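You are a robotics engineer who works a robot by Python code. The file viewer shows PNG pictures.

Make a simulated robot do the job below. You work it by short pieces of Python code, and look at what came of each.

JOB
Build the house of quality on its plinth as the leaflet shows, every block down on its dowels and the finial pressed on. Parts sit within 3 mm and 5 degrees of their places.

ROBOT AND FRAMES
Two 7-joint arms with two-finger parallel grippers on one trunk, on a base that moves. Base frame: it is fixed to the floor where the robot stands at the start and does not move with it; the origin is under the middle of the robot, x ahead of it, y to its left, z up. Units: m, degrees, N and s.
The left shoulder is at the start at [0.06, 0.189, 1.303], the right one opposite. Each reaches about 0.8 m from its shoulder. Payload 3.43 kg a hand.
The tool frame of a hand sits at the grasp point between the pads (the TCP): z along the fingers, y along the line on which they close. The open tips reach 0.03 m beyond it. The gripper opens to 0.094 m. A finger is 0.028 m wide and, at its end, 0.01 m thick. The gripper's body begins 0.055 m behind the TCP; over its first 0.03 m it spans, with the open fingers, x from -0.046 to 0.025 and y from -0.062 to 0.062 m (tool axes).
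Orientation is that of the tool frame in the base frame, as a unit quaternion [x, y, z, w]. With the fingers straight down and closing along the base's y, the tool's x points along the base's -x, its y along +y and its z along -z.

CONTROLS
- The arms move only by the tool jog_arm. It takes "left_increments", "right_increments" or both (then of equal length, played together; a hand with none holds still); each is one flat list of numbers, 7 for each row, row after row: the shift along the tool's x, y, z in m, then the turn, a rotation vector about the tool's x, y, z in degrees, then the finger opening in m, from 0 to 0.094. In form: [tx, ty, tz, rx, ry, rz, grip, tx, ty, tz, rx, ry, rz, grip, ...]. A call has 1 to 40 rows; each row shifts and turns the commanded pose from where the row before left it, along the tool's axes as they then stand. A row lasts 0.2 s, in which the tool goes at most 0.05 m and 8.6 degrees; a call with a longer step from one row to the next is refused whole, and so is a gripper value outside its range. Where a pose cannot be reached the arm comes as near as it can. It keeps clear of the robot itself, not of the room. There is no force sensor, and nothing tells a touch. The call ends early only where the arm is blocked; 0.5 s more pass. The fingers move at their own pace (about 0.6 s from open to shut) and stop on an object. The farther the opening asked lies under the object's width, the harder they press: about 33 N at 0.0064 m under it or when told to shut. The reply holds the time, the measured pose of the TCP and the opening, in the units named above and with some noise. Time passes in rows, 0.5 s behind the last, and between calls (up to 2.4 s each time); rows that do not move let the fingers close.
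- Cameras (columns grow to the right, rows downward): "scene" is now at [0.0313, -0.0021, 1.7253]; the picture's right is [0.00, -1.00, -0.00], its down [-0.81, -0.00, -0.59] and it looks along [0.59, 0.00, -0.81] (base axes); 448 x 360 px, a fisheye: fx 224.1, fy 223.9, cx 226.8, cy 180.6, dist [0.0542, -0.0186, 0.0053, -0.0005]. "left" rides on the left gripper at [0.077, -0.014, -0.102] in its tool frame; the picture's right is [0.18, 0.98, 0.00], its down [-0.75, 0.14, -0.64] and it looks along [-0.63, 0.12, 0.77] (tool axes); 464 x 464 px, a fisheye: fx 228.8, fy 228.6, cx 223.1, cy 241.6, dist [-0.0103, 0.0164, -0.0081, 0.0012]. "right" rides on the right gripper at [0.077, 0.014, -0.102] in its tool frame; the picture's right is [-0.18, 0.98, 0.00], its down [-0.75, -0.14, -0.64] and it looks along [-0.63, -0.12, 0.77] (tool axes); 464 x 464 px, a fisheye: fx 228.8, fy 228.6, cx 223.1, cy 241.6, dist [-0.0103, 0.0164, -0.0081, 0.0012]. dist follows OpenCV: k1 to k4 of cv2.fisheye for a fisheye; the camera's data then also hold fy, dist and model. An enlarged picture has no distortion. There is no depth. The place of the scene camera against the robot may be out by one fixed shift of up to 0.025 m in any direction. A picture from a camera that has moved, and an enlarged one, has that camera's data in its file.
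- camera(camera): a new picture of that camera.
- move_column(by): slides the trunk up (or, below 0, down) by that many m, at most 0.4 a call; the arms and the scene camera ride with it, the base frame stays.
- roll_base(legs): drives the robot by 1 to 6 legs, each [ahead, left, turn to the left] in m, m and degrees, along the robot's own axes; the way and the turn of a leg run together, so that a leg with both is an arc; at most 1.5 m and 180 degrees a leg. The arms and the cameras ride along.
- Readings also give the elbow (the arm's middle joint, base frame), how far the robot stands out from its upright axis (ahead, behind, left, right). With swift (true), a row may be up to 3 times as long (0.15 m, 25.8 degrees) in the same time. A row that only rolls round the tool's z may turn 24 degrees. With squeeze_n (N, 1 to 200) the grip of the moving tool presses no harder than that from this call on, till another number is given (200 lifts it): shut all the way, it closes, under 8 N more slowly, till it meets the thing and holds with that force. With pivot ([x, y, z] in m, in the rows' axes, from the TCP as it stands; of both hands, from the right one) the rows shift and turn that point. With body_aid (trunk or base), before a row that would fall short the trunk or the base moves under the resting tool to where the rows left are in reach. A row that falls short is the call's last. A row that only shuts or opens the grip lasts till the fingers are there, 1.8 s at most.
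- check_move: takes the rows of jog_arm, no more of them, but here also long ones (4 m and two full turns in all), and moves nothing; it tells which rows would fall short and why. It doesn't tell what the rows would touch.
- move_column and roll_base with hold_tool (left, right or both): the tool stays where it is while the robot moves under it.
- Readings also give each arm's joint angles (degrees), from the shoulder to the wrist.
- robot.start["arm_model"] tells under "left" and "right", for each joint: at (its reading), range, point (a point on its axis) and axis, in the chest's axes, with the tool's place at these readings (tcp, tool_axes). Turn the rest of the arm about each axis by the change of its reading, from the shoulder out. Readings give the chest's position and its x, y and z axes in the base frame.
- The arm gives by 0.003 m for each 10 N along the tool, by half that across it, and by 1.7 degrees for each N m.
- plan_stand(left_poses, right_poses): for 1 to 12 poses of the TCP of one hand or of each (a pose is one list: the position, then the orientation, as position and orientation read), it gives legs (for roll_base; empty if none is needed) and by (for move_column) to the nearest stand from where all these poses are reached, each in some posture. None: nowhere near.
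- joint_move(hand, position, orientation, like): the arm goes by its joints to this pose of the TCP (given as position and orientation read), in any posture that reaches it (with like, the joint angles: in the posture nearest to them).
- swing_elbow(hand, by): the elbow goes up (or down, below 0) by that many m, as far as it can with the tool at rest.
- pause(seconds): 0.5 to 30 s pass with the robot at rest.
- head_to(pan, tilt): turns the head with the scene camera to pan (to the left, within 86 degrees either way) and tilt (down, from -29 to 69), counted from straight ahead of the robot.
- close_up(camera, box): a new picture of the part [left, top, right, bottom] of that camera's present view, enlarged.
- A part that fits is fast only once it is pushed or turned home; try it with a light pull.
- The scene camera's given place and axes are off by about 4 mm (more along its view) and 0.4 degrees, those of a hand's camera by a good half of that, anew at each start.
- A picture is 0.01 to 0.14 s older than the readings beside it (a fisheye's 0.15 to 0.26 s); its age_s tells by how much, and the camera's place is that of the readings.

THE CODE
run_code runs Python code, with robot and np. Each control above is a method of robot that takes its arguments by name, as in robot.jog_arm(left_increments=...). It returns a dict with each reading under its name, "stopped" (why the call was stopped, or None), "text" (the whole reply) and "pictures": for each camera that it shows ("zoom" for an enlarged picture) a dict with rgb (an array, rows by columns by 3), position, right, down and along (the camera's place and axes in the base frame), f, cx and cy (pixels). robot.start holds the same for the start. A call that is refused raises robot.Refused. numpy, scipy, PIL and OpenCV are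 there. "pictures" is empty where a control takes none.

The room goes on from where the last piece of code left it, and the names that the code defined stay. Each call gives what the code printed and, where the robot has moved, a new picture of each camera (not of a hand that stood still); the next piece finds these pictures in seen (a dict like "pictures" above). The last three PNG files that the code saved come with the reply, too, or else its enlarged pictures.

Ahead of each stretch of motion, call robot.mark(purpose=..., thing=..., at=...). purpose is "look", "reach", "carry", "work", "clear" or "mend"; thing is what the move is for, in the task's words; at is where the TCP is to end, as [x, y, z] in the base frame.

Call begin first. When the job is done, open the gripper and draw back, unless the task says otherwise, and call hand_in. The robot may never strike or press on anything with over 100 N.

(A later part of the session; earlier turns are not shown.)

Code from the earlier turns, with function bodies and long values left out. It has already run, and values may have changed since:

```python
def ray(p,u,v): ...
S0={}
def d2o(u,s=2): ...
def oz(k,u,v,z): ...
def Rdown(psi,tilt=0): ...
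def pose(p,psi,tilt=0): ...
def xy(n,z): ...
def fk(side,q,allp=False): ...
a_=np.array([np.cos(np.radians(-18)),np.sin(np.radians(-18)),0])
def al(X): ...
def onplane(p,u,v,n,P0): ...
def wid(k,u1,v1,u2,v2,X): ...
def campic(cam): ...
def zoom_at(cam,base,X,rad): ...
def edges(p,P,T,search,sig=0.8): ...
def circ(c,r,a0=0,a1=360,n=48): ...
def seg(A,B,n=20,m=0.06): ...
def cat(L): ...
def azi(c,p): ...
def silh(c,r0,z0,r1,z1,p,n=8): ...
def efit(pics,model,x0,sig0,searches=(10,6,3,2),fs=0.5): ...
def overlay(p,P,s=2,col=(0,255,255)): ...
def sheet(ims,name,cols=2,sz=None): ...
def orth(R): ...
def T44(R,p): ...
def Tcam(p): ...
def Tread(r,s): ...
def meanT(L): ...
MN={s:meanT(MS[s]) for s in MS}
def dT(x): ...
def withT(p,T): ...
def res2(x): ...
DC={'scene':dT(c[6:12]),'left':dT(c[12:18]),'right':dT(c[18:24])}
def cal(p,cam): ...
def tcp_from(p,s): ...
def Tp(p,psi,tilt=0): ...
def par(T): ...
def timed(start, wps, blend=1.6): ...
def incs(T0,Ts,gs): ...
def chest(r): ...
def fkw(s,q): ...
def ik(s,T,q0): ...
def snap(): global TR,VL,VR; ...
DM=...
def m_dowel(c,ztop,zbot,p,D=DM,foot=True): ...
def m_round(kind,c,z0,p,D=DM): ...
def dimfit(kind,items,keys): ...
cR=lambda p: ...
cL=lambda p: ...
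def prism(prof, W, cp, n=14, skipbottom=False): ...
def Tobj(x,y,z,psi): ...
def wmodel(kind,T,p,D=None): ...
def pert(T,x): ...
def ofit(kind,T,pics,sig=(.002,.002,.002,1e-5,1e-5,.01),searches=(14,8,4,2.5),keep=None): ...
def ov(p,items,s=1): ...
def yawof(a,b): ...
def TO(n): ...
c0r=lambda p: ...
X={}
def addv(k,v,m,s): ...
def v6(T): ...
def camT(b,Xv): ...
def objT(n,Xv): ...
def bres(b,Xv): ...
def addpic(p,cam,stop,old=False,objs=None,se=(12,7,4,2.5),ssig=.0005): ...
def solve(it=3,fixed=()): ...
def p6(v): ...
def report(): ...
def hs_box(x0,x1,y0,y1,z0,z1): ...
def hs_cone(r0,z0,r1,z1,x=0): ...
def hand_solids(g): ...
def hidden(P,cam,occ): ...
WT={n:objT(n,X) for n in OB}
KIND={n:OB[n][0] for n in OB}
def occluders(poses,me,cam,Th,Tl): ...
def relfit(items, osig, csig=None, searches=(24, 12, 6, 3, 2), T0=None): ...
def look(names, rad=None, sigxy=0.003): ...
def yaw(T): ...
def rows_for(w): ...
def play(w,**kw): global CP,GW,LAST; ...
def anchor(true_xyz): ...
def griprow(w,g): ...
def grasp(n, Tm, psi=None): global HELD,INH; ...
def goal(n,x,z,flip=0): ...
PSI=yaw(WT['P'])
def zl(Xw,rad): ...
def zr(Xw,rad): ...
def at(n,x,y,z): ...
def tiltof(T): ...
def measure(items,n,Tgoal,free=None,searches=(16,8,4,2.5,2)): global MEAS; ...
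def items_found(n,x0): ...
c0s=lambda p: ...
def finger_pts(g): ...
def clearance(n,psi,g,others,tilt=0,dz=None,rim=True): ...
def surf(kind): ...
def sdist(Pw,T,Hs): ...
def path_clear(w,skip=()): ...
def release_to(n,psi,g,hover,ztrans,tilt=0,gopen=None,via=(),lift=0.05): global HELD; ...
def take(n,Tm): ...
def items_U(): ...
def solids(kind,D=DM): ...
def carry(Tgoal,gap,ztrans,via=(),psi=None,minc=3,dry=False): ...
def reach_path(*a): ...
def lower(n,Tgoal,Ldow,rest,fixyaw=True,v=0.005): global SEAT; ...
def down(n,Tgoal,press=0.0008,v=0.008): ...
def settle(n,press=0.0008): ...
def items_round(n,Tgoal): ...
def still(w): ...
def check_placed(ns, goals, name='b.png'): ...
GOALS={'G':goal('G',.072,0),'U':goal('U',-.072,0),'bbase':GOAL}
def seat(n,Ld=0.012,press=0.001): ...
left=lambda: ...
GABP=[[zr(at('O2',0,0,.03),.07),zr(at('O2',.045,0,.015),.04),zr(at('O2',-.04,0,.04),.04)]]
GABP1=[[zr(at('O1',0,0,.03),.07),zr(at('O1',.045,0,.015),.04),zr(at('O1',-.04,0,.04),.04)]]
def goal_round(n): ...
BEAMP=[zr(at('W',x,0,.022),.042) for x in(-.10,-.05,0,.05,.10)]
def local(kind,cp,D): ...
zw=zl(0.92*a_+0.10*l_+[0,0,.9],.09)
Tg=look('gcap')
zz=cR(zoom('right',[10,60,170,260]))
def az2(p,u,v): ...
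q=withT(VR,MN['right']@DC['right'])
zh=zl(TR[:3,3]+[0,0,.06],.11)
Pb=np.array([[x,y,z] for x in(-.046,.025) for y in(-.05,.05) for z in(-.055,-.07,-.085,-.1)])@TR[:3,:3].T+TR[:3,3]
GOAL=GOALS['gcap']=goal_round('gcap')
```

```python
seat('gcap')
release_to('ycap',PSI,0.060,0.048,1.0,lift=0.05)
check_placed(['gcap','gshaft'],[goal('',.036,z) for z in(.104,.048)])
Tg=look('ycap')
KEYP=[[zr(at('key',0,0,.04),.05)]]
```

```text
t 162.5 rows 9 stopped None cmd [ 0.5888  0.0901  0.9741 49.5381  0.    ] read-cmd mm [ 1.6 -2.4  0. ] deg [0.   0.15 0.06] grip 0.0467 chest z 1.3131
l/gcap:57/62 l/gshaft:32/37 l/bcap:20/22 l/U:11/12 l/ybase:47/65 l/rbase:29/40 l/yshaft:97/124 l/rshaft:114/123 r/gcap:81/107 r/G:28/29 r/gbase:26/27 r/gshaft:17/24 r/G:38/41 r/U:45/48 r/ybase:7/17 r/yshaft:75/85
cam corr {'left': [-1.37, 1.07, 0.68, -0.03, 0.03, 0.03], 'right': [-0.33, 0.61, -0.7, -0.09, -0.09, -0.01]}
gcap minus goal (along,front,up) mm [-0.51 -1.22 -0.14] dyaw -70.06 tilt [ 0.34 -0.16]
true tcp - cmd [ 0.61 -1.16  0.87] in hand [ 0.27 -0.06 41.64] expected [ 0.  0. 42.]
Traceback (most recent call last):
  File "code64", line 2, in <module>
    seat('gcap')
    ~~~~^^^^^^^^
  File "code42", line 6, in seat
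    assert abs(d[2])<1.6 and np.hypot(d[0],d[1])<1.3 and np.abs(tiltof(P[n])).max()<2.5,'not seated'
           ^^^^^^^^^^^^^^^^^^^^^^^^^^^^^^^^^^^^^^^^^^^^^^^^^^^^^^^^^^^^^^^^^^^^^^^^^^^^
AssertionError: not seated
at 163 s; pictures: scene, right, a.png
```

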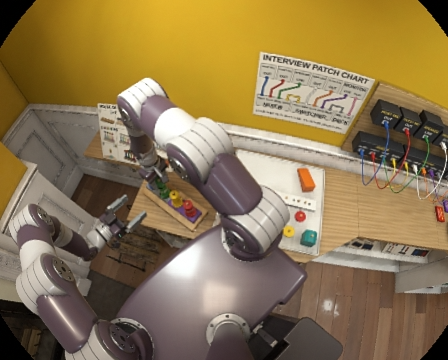

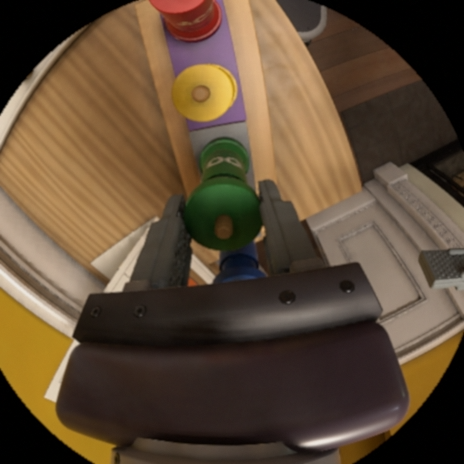

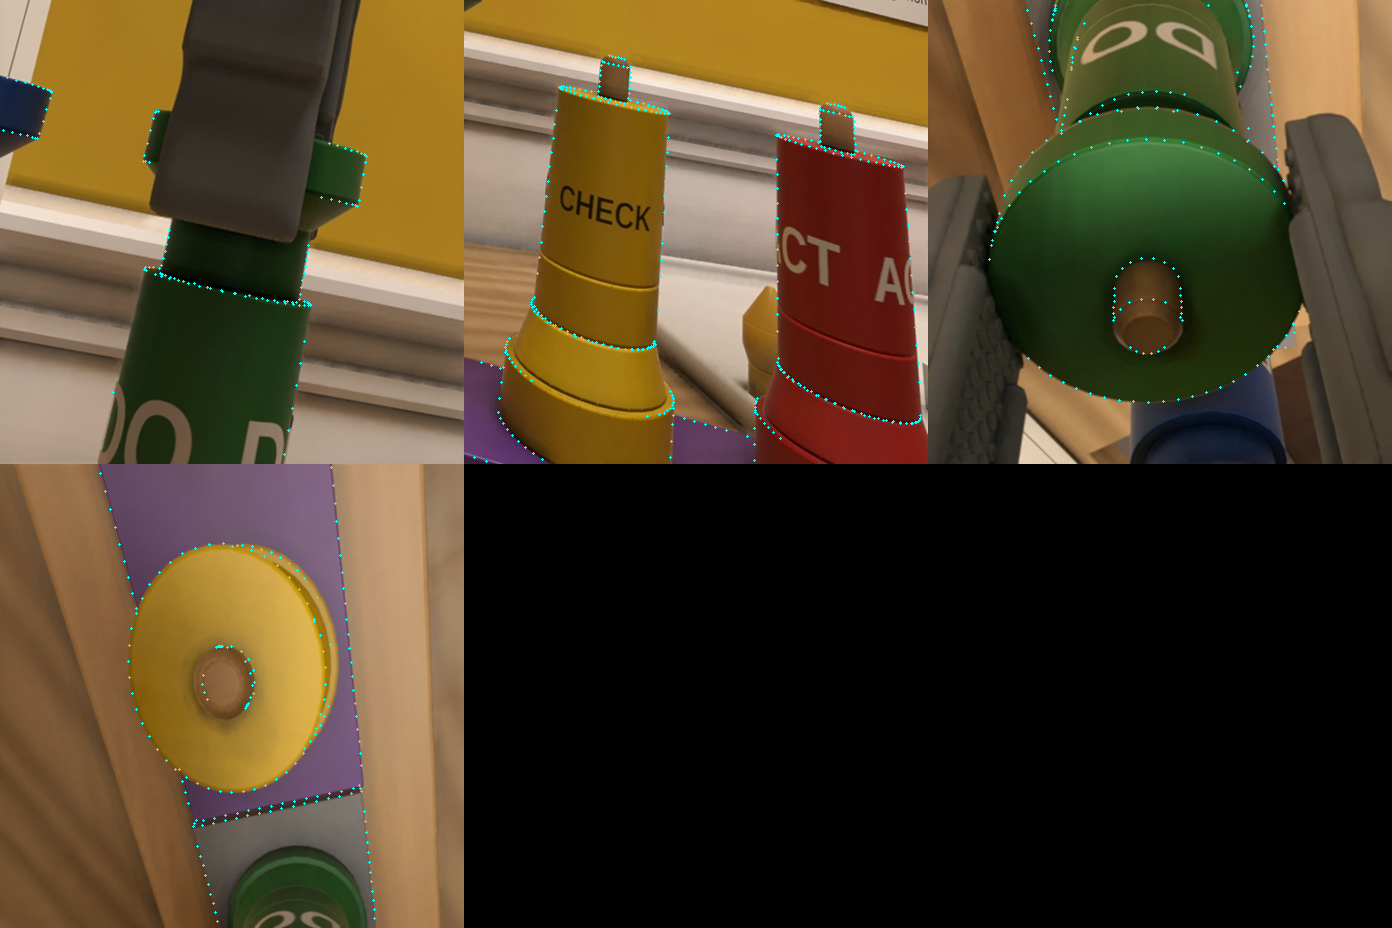

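```python
print((MEAS['P']['gcap'][:3,3]-goal('',.036,.104)[:3,3])@WT['P'][:3,:3]*1000)
settle('gcap',0.001)
_lower=lower
def lower(n,Tgoal,Ldow,rest,**k):
    Tg2=Tgoal.copy();Tg2[:2,3]+=0.12*(MEAS['P'][n][:2,3]-Tgoal[:2,3]);_lower(n,Tg2,Ldow,rest,**k)
def seat(n,Ld=0.012,press=0.001):
    lower(n,GOALS[n],Ld,-press)
    P=measure(items_round(n,GOALS[n]),n,GOALS[n])
    d=(P[n][:3,3]-GOALS[n][:3,3])*1000
    assert abs(d[2])<1.4 and np.hypot(d[0],d[1])<1.7 and np.abs(tiltof(P[n])).max()<2.5,'not seated'
    settle(n,press);WT[n][2,3]=GOALS[n][2,3]
release_to('ycap',PSI,0.060,0.048,1.0,lift=0.05)
check_placed(['gcap','gshaft'],[goal('',.036,z) for z in(.104,.048)])
Tg=look('ycap')
KEYP=[[zr(at('key',0,0,.04),.05)]]
```

```text
[-0.8127 -0.4344 -0.0145]
clear [(4.6, 'gcap', 1.3), (12.7, 'gshaft', 0.0), (18.8, 'bcap', 0.0), (24.6, 'ycap', 20.3)]
t 163.1 rows 1 stopped None cmd [ 0.5894  0.0889  0.974  49.5381  0.    ] read-cmd mm [ 1.7 -2.1 -0.7] deg [ 0.    0.1  -0.05] grip 0.0636 chest z 1.313
t 167.8 rows 23 stopped None cmd [ 0.3837 -0.4148  0.8954 49.5381  0.    ] read-cmd mm [ 1.3 -3.   0.2] deg [ 0.    0.1  -0.05] grip 0.0602 chest z 1.3057
placed gcap [-0.68 -0.06 -0.04] tilt [ 0.04 -0.27] dyaw 
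placed gshaft [-0.66  0.96  0.33] tilt [ 0.09 -0.26] dyaw 
l/bshaft:10/12 l/gshaft:45/48 l/yshaft:18/19 l/bcap:45/49 l/gcap:112/121 l/G:50/50 l/U:16/22 l/bbase:34/40 l/gbase:50/88 l/ybase:30/33 l/bshaft:37/40 l/gshaft:73/79 l/yshaft:29/32 l/bcap:8/9 l/gcap:32/33 l/G:3/3 l/U:37/38 l/ybase:75/80 l/rbase:40/51 l/yshaft:114/126 l/rshaft:120/125
ycap r/ycap:103/117 shift [ 0.15 -0.12 -1.32] yaw -0.0
at 168 s; pictures: scene, right, b.png, a.png
```

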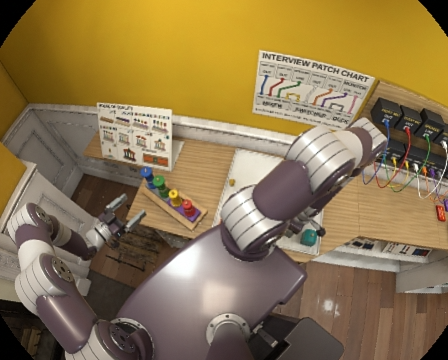

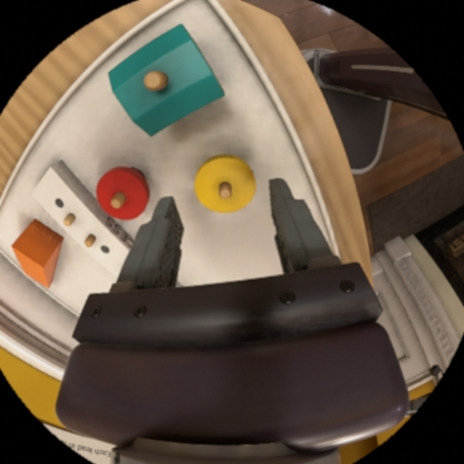

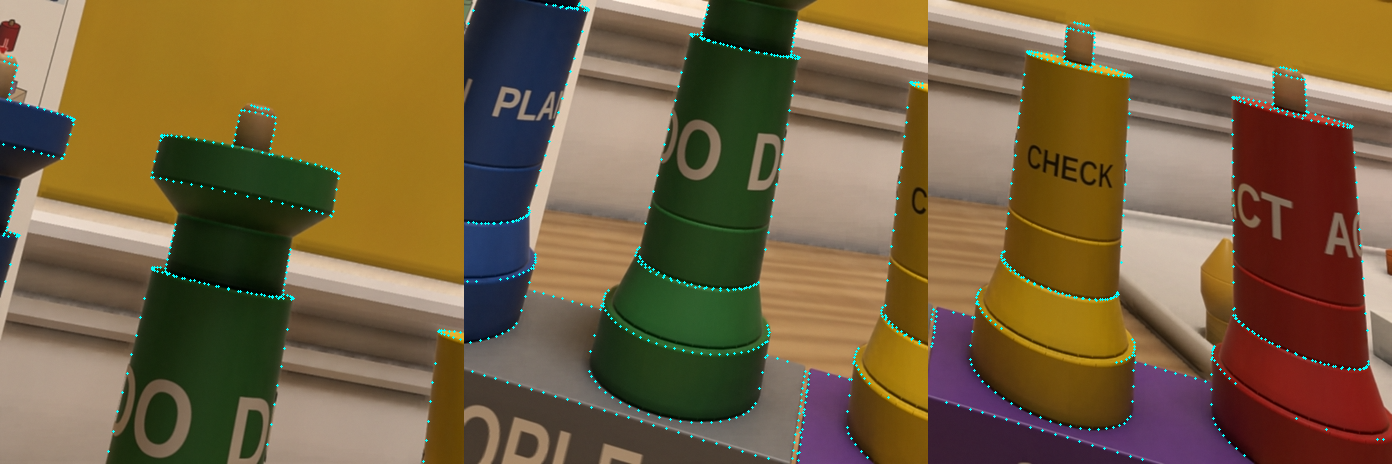

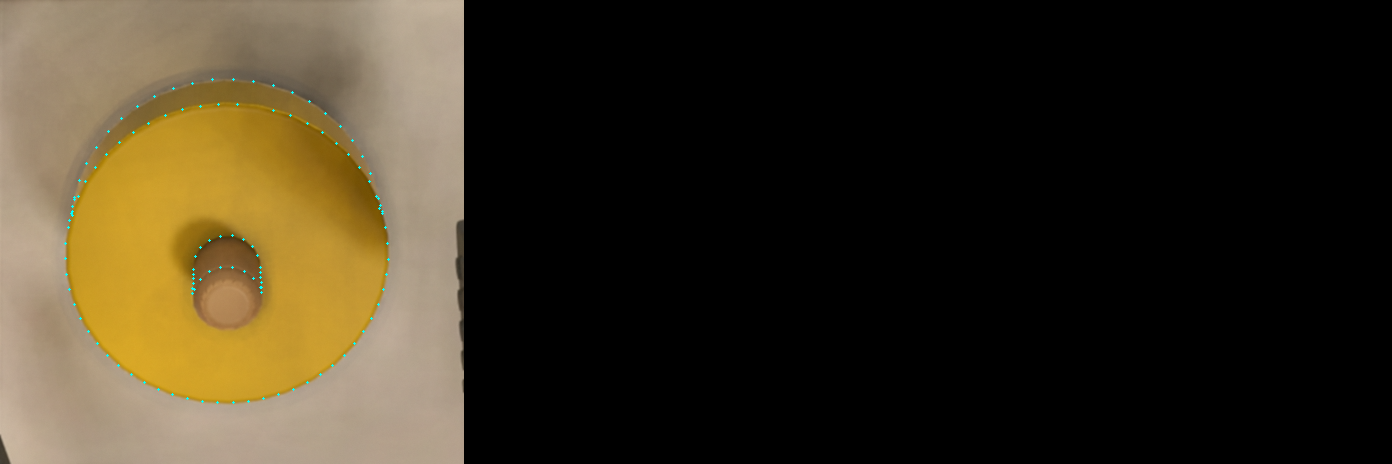

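```python
take('ycap',Tg)
GOAL=GOALS['ycap']=goal_round('ycap')
carry(GOAL,0.012+0.010,1.01)
P=measure(items_round('ycap',GOAL),'ycap',GOAL)
```

```text
t 169.5 rows 5 stopped None cmd [ 0.3837 -0.4148  0.8474 49.5381  0.    ] read-cmd mm [ 2.2 -1.3 -2.1] deg [0. 0. 0.] grip 0.0467 chest z 1.3057
clear [(9.8, 'yshaft', 19.0), (12.8, 'rcap', 0.0), (17.0, 'gcap', 18.3), (17.0, 'key', 2.0)]
t 174.0 rows 21 stopped None cmd [ 0.5425  0.0346  0.9974 49.5381  0.    ] read-cmd mm [ 2.3 -1.  -1.2] deg [0. 0. 0.] grip 0.0467 chest z 1.3055
l/ycap:63/67 l/yshaft:74/84 l/rshaft:5/5 l/gcap:7/7 l/G:9/9 l/bbase:39/51 l/gbase:38/64 l/bshaft:61/65 l/gshaft:71/78 l/bcap:46/51 l/gcap:98/102 r/ycap:85/101 r/G:18/20 r/U:16/17 r/ybase:3/4 r/yshaft:27/45 r/U:66/66 r/rbase:27/45 r/rshaft:69/79
cam corr {'left': [-1.63, 1.42, 0.39, -0.0, -0.05, 0.0], 'right': [-0.5, -0.12, 0.38, 0.03, 0.07, 0.07]}
ycap minus goal (along,front,up) mm [ 0.64  0.5  22.64] dyaw -49.56 tilt [-0.17  0.28]
true tcp - cmd [-0.08  1.1  -0.34] in hand [ 0.16 -0.34 41.02] expected [ 0.  0. 42.]
at 174 s; pictures: scene, right, a.png
```

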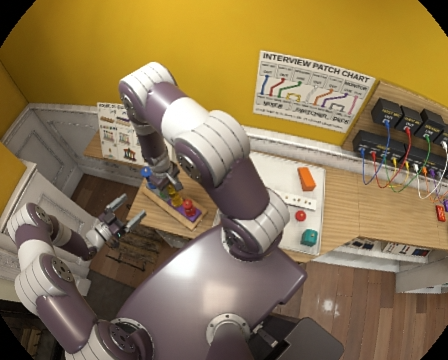

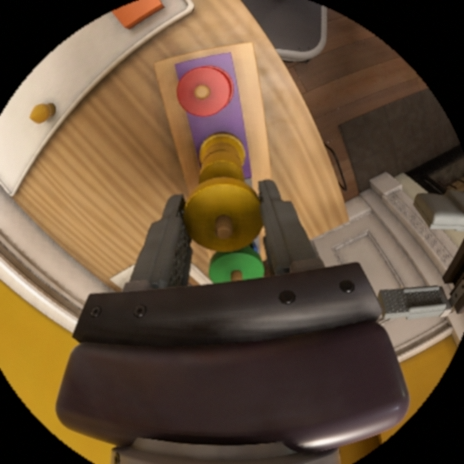

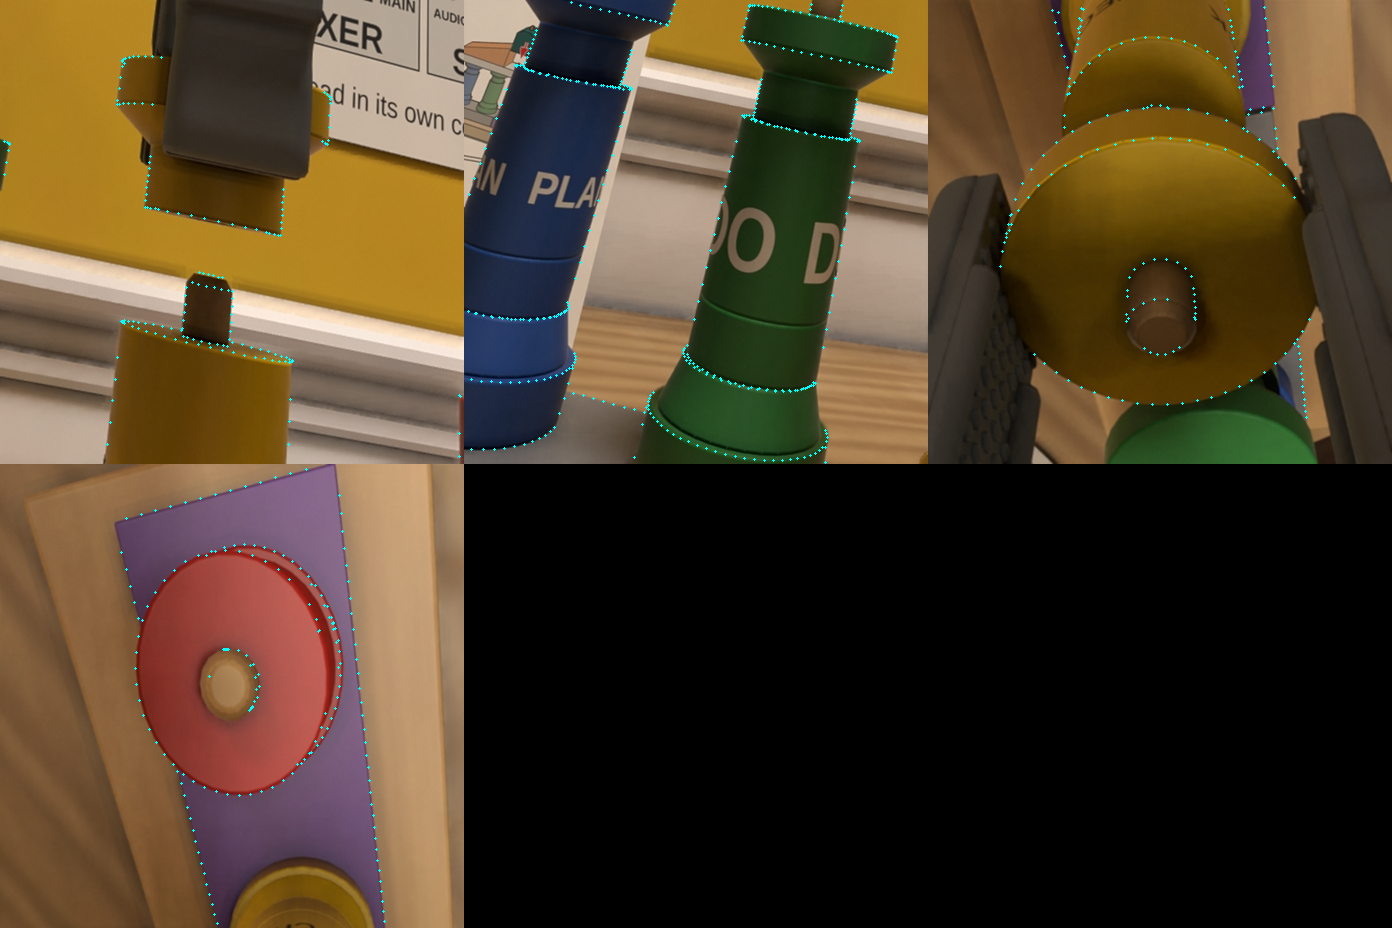

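```python
seat('ycap')
cl={p:clearance('rcap',p,.058,left()) for p in range(15,80,5)};print(cl)
psi=min((p for p in cl if cl[p][0]>=7),key=lambda p:abs(p-PSI))
release_to('rcap',psi,0.058,0.048,1.0,lift=0.05)
check_placed(['ycap','yshaft'],[goal('',-.036,z) for z in(.104,.048)])
Tg=look('rcap')
KEYP.append([zr(at('key',0,0,.04),.05)])
```

```text
t 175.7 rows 8 stopped None cmd [ 0.5424  0.035   0.9735 49.5381  0.    ] read-cmd mm [ 0.7 -1.4  0.4] deg [ 0.    0.06 -0.15] grip 0.0467 chest z 1.3056
l/ycap:51/63 l/yshaft:34/46 l/rshaft:14/15 l/gcap:13/13 l/G:8/8 l/bbase:40/50 l/gbase:35/58 l/bshaft:62/67 l/gshaft:70/77 l/bcap:45/51 l/gcap:99/104 r/ycap:93/104 r/G:21/21 r/U:20/21 r/ybase:5/11 r/yshaft:30/45 r/U:67/68 r/rbase:22/35 r/rshaft:70/81
cam corr {'left': [-1.67, 1.11, 0.57, 0.02, -0.05, 0.01], 'right': [0.17, 1.14, -0.16, 0.07, 0.04, 0.01]}
ycap minus goal (along,front,up) mm [ 0.11 -0.5  -0.17] dyaw -49.56 tilt [-0.13  0.24]
true tcp - cmd [ 0.45 -0.31  0.87] in hand [ 0.12 -0.36 41.06] expected [ 0.  0. 42.]
{15: (13.3, 'W'), 20: (11.3, 'W'), 25: (9.6, 'W'), 30: (8.3, 'W'), 35: (7.2, 'W'), 40: (6.4, 'W'), 45: (5.9, 'W'), 50: (5.7, 'W'), 55: (5.9, 'W'), 60: (6.4, 'W'), 65: (7.2, 'W'), 70: (8.0, 'W'), 75: (7.0, 'W')}
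clear [(4.3, 'ycap', 0.7), (13.8, 'yshaft', 0.0), (18.2, 'gcap', 0.0), (23.6, 'rcap', 19.7)]
t 176.5 rows 1 stopped None cmd [ 0.5428  0.0347  0.9733 49.5381  0.    ] read-cmd mm [-0.  -1.  -0.1] deg [0. 0. 0.] grip 0.0638 chest z 1.3055
t 181.5 rows 22 stopped None cmd [ 0.4433 -0.4794  0.8954 35.      0.    ] read-cmd mm [-0.5 -0.7 -1.8] deg [ 0.28 -0.04  0.25] grip 0.0585 chest z 1.3053
placed ycap [-0.39 -0.43 -0.1 ] tilt [ 0.08 -0.14] dyaw 
placed yshaft [-0.35  0.84  0.33] tilt [ 0.07 -0.2 ] dyaw 
l/yshaft:48/51 l/rshaft:24/24 l/gcap:20/21 l/ycap:88/122 l/G:24/24 l/U:60/65 l/gbase:17/25 l/ybase:72/81 l/rbase:35/39 l/gshaft:30/34 l/yshaft:71/80 l/rshaft:80/89 l/gcap:9/10 l/ycap:33/33 l/G:31/31 l/U:11/11 l/bbase:45/53 l/gbase:37/73 l/bshaft:68/73 l/gshaft:72/78 l/bcap:28/32 l/gcap:60/62
rcap r/rcap:95/122 shift [ 0.96  1.2  -1.06] yaw -0.0
at 181 s; pictures: scene, right, b.png, a.png
```

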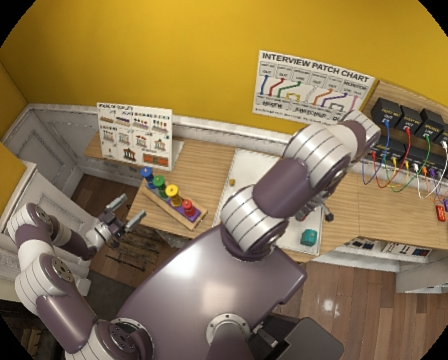

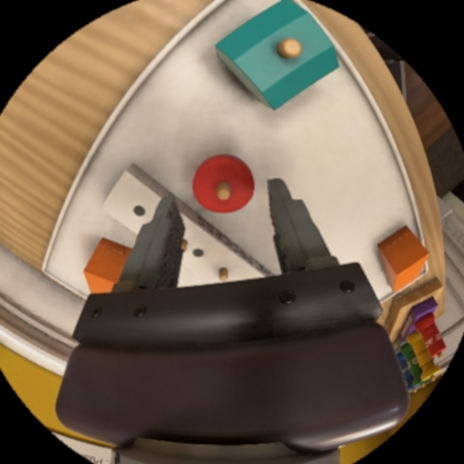

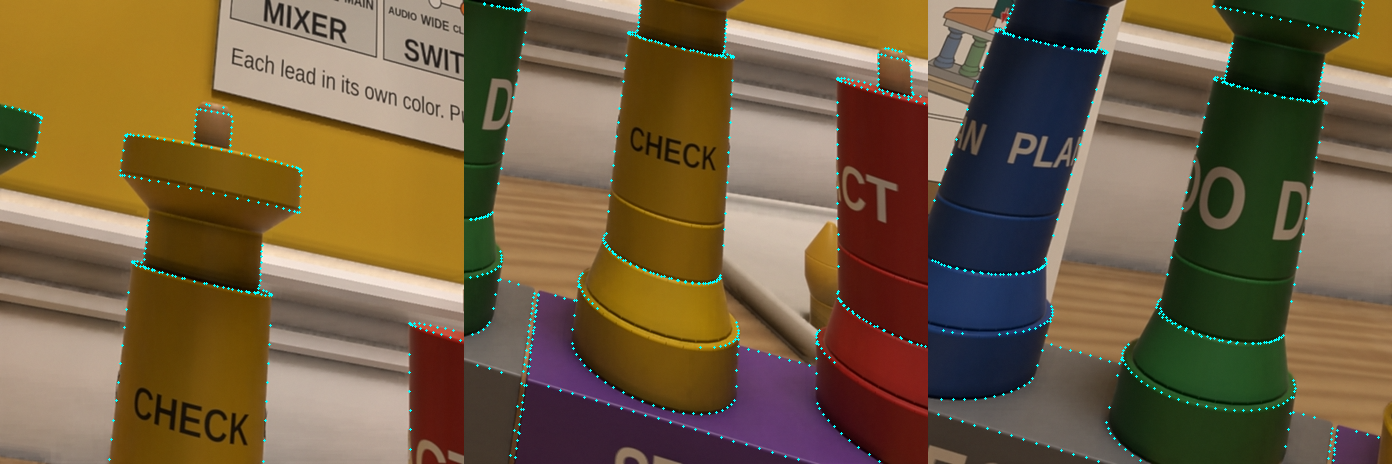

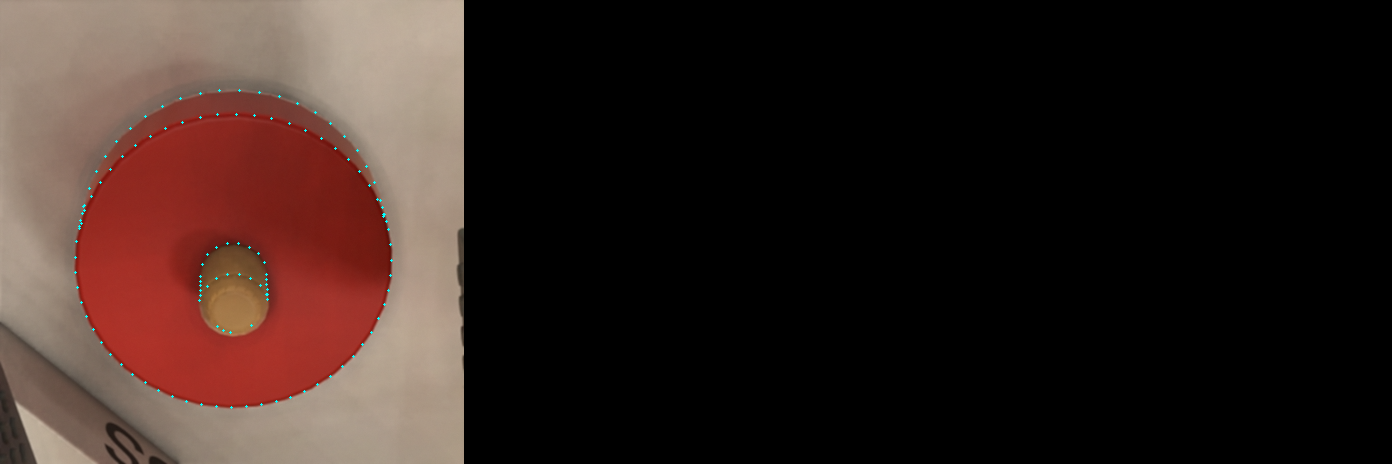

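```python
take('rcap',Tg)
GOAL=GOALS['rcap']=goal_round('rcap')
carry(GOAL,0.012+0.010,1.01)
P=measure(items_round('rcap',GOAL),'rcap',GOAL)
```

```text
t 183.5 rows 5 stopped None cmd [ 0.4433 -0.4794  0.8474 35.      0.    ] read-cmd mm [ 2.5 -0.6  0.5] deg [ 0.28 -0.01  0.36] grip 0.0459 chest z 1.3016
clear [(9.8, 'rshaft', 18.0), (11.3, 'W', 0.0), (17.1, 'ycap', 17.7), (20.7, 'key', 1.3)]
t 187.6 rows 20 stopped None cmd [ 0.4961 -0.02    0.9974 49.5381  0.    ] read-cmd mm [-1.6  0.7  1.2] deg [ 0.16 -0.21  0.1 ] grip 0.0459 chest z 1.3087
l/rcap:58/60 l/rshaft:74/85 l/G:11/11 l/U:12/14 l/gbase:22/33 l/ybase:41/46 l/gshaft:45/52 l/yshaft:71/80 l/gcap:46/47 l/ycap:78/94 r/rcap:89/102 r/G:11/12 r/U:21/23 r/rbase:6/11 r/rshaft:48/57 r/U:72/75 r/rbase:52/80 r/rshaft:48/62
cam corr {'left': [-1.22, 1.35, 0.48, -0.03, 0.0, -0.0], 'right': [1.11, -0.36, 0.12, -0.0, 0.07, 0.02]}
rcap minus goal (along,front,up) mm [ 0.12  1.94 25.13] dyaw -35.04 tilt [ 0.27 -0.05]
true tcp - cmd [-1.33  1.58  2.31] in hand [ 0.06 -0.25 41.18] expected [ 0.  0. 42.]
at 188 s; pictures: scene, right, a.png
```

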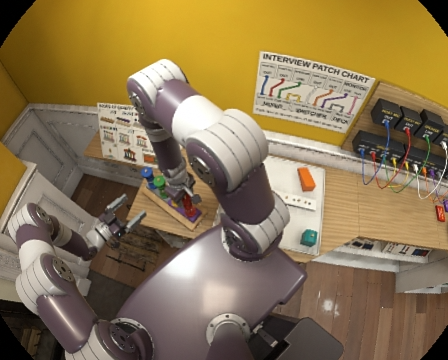

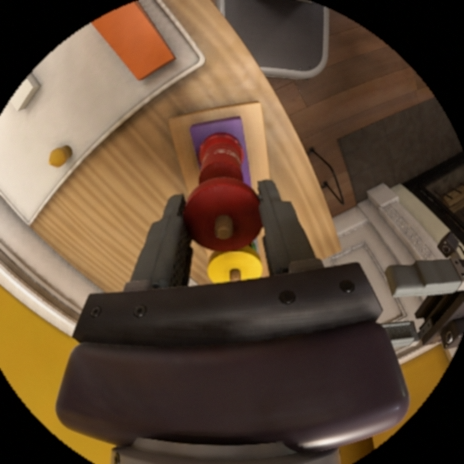

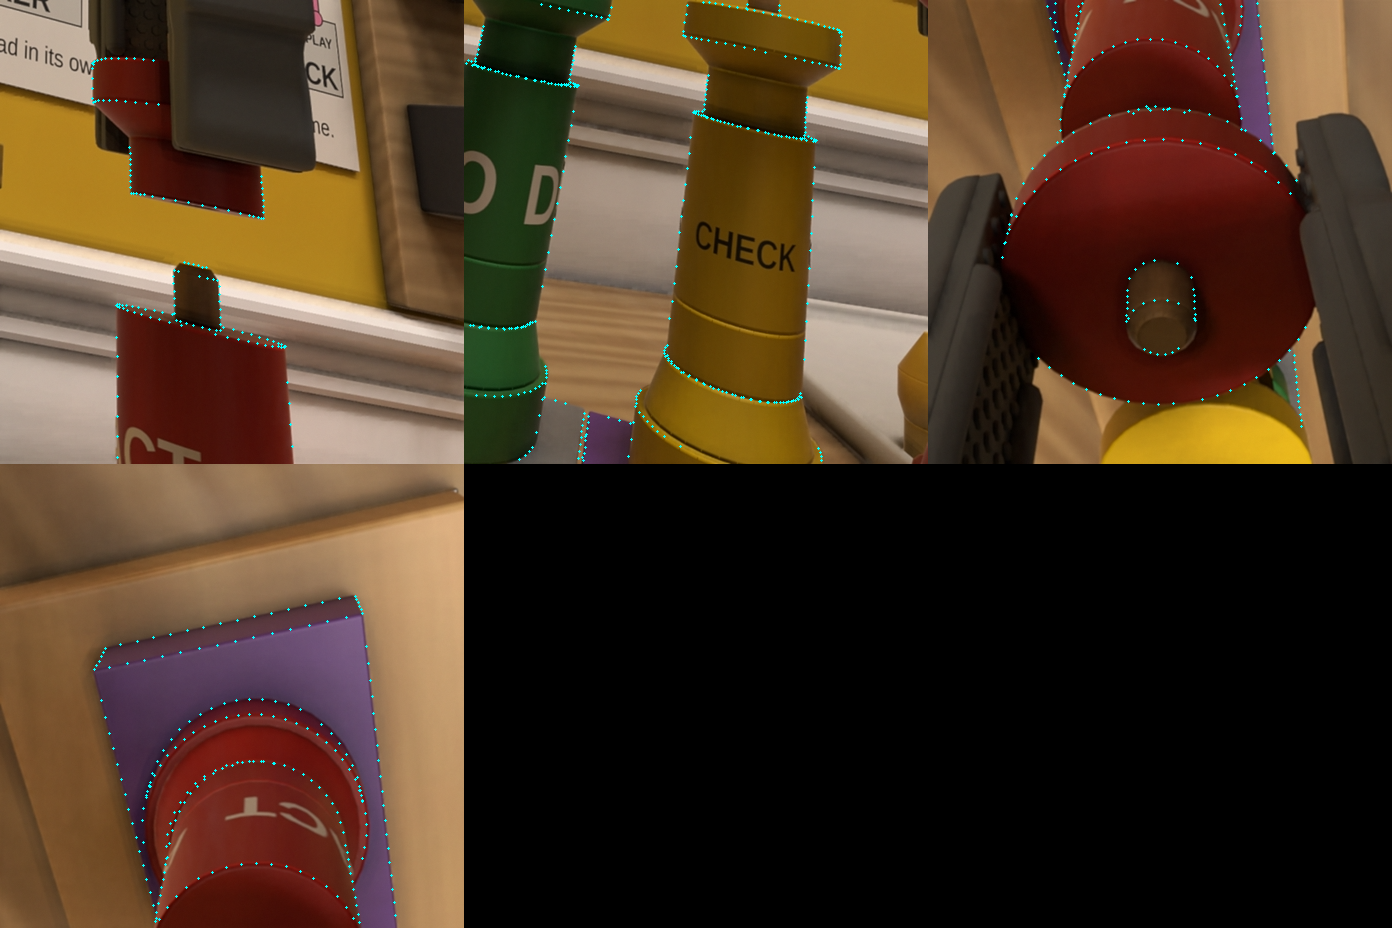

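```python
seat('rcap')
release_to('W',yaw(WT['W']),0.066,0.05,1.0,lift=0.05)
check_placed(['rcap','rshaft'],[goal('',-.108,z) for z in(.104,.048)])
Tg=look('W')
BEAMP2=[zr(at('W',x,0,.022),.035) for x in(-.095,-.05,0,.05)]
```

```text
t 189.5 rows 9 stopped None cmd [ 0.496  -0.0196  0.9736 49.5381  0.    ] read-cmd mm [ 0.8 -0.3  0.5] deg [ 0.26 -0.15 -0.06] grip 0.0459 chest z 1.3082
l/rcap:52/60 l/rshaft:44/50 l/ycap:9/11 l/G:11/11 l/U:13/14 l/gbase:22/33 l/ybase:43/47 l/gshaft:46/51 l/yshaft:75/81 l/gcap:45/47 l/ycap:81/97 r/rcap:91/102 r/G:17/19 r/U:28/28 r/rbase:21/29 r/rshaft:42/49 r/U:74/75 r/rbase:50/78 r/rshaft:47/55
cam corr {'left': [-1.78, 1.35, 0.69, -0.01, -0.02, -0.02], 'right': [-0.54, -0.05, 0.34, 0.05, 0.03, 0.03]}
rcap minus goal (along,front,up) mm [ 0.28 -0.15 -0.02] dyaw -35.04 tilt [0.08 0.21]
true tcp - cmd [ 0.2  -0.06  1.1 ] in hand [-0.01 -0.3  41.3 ] expected [ 0.  0. 42.]
clear [(4.6, 'rcap', 1.3), (13.9, 'rshaft', 0.0), (18.3, 'ycap', 1.0), (27.7, 'W', 17.3)]
t 190.2 rows 1 stopped None cmd [ 0.4962 -0.0196  0.9737 49.5381  0.    ] read-cmd mm [ 2.6 -1.  -0.9] deg [ 0.26 -0.15 -0.06] grip 0.0638 chest z 1.3073
t 194.9 rows 20 stopped None cmd [ 0.5369 -0.4366  0.8879 69.4344  0.    ] read-cmd mm [ 2.6 -2.6 -4.4] deg [ 0.2  -0.03  0.16] grip 0.0658 chest z 1.3085
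placed rcap [ 0.54 -0.06 -0.05] tilt [-0.04 -0.13] dyaw 
placed rshaft [0.36 0.49 0.26] tilt [ 0.02 -0.23] dyaw 
l/yshaft:10/13 l/rshaft:46/51 l/ycap:13/22 l/rcap:112/123 l/U:55/61 l/ybase:31/33 l/rbase:69/87 l/yshaft:35/38 l/rshaft:73/80 l/ycap:14/14 l/rcap:43/43 l/G:25/26 l/U:25/32 l/gbase:31/44 l/ybase:55/62 l/gshaft:52/60 l/yshaft:73/80 l/gcap:30/31 l/ycap:53/55
W r/W:268/290 r/W:95/113 r/W:85/128 shift [ 0.4  -0.84 -1.04] yaw 69.53
at 195 s; pictures: scene, right, b.png, a.png
```

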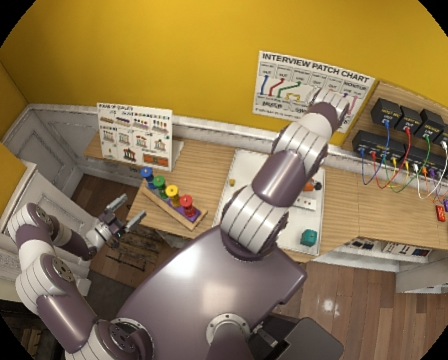

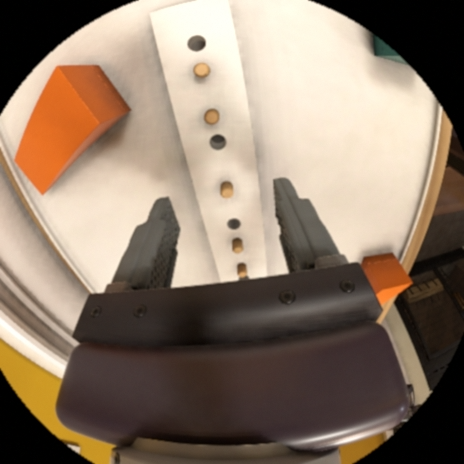

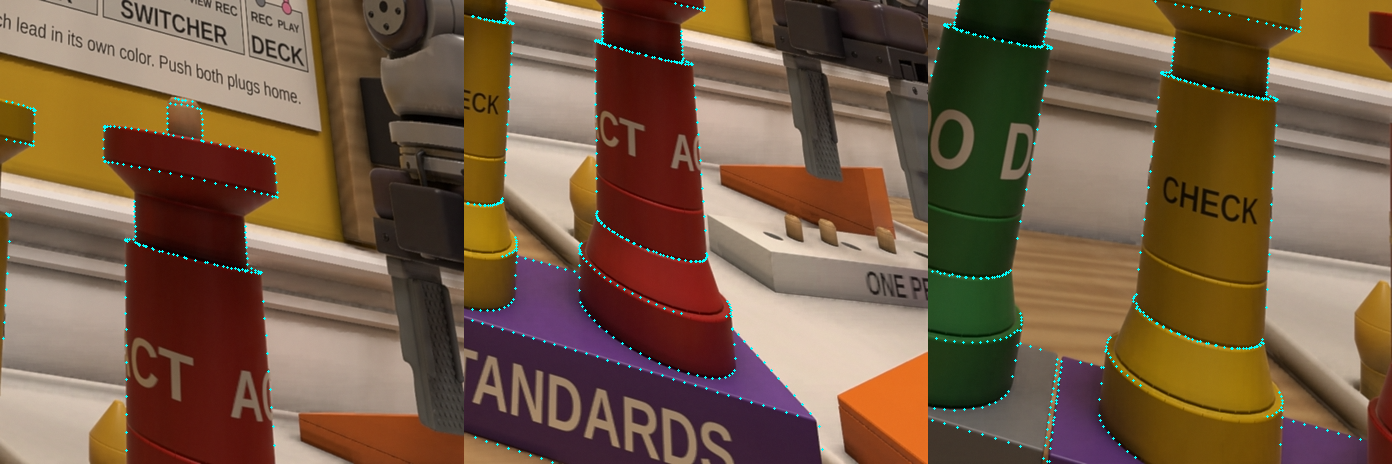

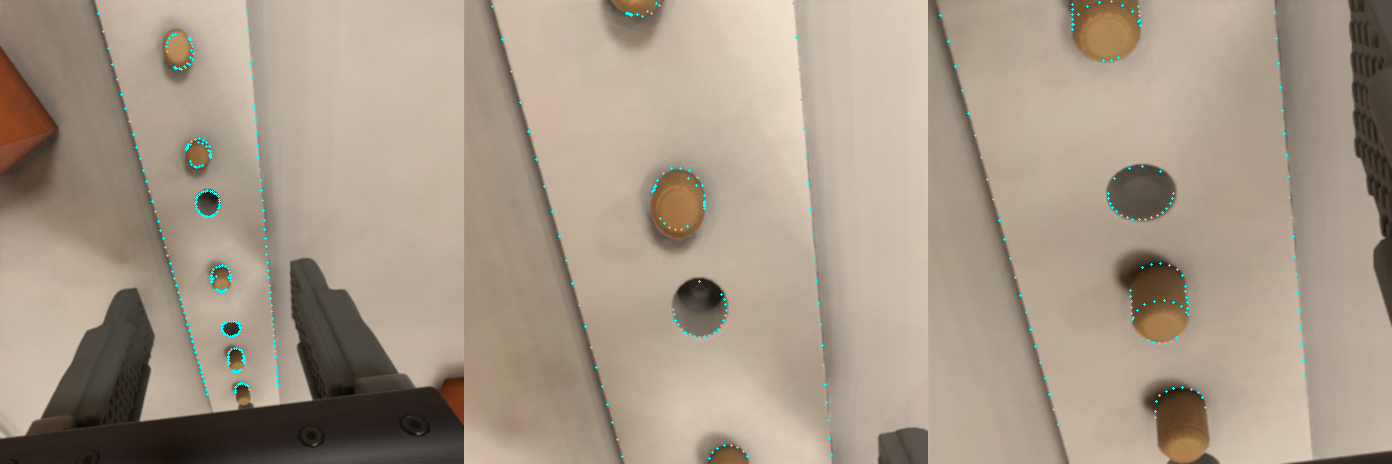

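```python
GABP.append([zr(at('O2',0,0,.03),.07),zr(at('O2',.045,0,.015),.04),zr(at('O2',-.04,0,.04),.04)])
def dimfit2(groups,keys,sd=.0015,searches=(16,8,4,2.5,2),zs=.0008):
    pics=[];gi={};Vs={}
    for i,(n,ps) in enumerate(groups):
        for p in ps:
            pics.append(p);gi[id(p)]=i;P,_,V=wmodel(KIND[n],WT[n],p);Vs[id(p)]=V&~hidden(P,p['position'],[(WT[n],solids(KIND[n]),.0004)])&((P-p['position'])@p['along']>.02)
    nk=len(keys)
    def m(x,p):
        i=gi[id(p)];n=groups[i][0];D=dict(DM);D.update(zip(keys,x[:nk]))
        P,T,_=wmodel(KIND[n],pert(WT[n],x[nk+6*i:nk+6*i+6]),p,D);return P[Vs[id(p)]],T[Vs[id(p)]]
    x,q=efit(pics,m,[DM[k] for k in keys]+[0]*6*len(groups),[sd]*nk+[.0015,.0015,zs,.001,.001,.004]*len(groups),searches)
    print({k:round(float(v)*1000,2) for k,v in zip(keys,x)},q);print([p6(v).tolist() for v in x[nk:].reshape(-1,6)])
    return dict(zip(keys,x[:nk])),[overlay(p,m(x,p)[0],1) for p in pics]
d1,ims=dimfit2([('W',BEAMP),('W',BEAMP2)],['wL','wW','wH','wd1','wd2','rh']);sheet(ims,'a.png',3)
d2,ims=dimfit2([('O2',g) for g in GABP]+[('O1',GABP1[0])],['gL','gW','gh','gl']);sheet(ims[:3]+ims[-6:],'b.png',3)
d3,ims=dimfit2([('key',g) for g in KEYP]+[('key',[withT(S0['rA'],dT(X['B0'])@Tcam(S0['rA'])@DC['right'])]),('key',[c0s(S0['sD'])])],['kL','kW','kh','kH','kT'],.002,(24,14,8,4,2));sheet(ims,'c.png',2)
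```

```text
{'wL': 279.5, 'wW': 49.71, 'wH': 19.27, 'wd1': 56.07, 'wd2': 88.08, 'rh': 5.85} {'n': 1348, 'inl': 0.9324925816023739, 'med': 0.14086897498376788}
[[1.76, 1.22, -0.11, 0.12, 0.01, -0.43], [0.17, -1.38, 0.03, 0.07, -0.0, 0.13]]
{'gL': 122.96, 'gW': 49.38, 'gh': 54.66, 'gl': 16.21} {'n': 1971, 'inl': 0.9137493658041603, 'med': 0.20864840528915668}
[[0.26, 0.15, 0.86, -0.0, 0.28, 0.29], [-0.33, 1.45, 0.58, 0.79, 0.05, -0.1], [0.25, 1.46, -0.95, 0.43, -0.01, -0.34], [-0.47, -0.33, -0.35, -0.11, 0.1, 0.23], [0.44, 0.78, -0.17, 0.02, 0.1, -0.02]]
{'kL': 49.8, 'kW': 49.71, 'kh': 55.62, 'kH': 65.65, 'kT': 21.5} {'n': 904, 'inl': 0.911504424778761, 'med': 0.17185815333414295}
[[-1.15, -1.41, -0.8, -0.9, -0.01, 0.52], [-0.39, 0.25, -0.88, 0.0, 0.18, 0.53], [-0.74, -0.15, 0.28, -0.03, -0.01, 0.48], [-0.81, -0.35, -0.01, 0.01, -0.01, 0.27]]
at 195 s; pictures: a.png, b.png, c.png
```

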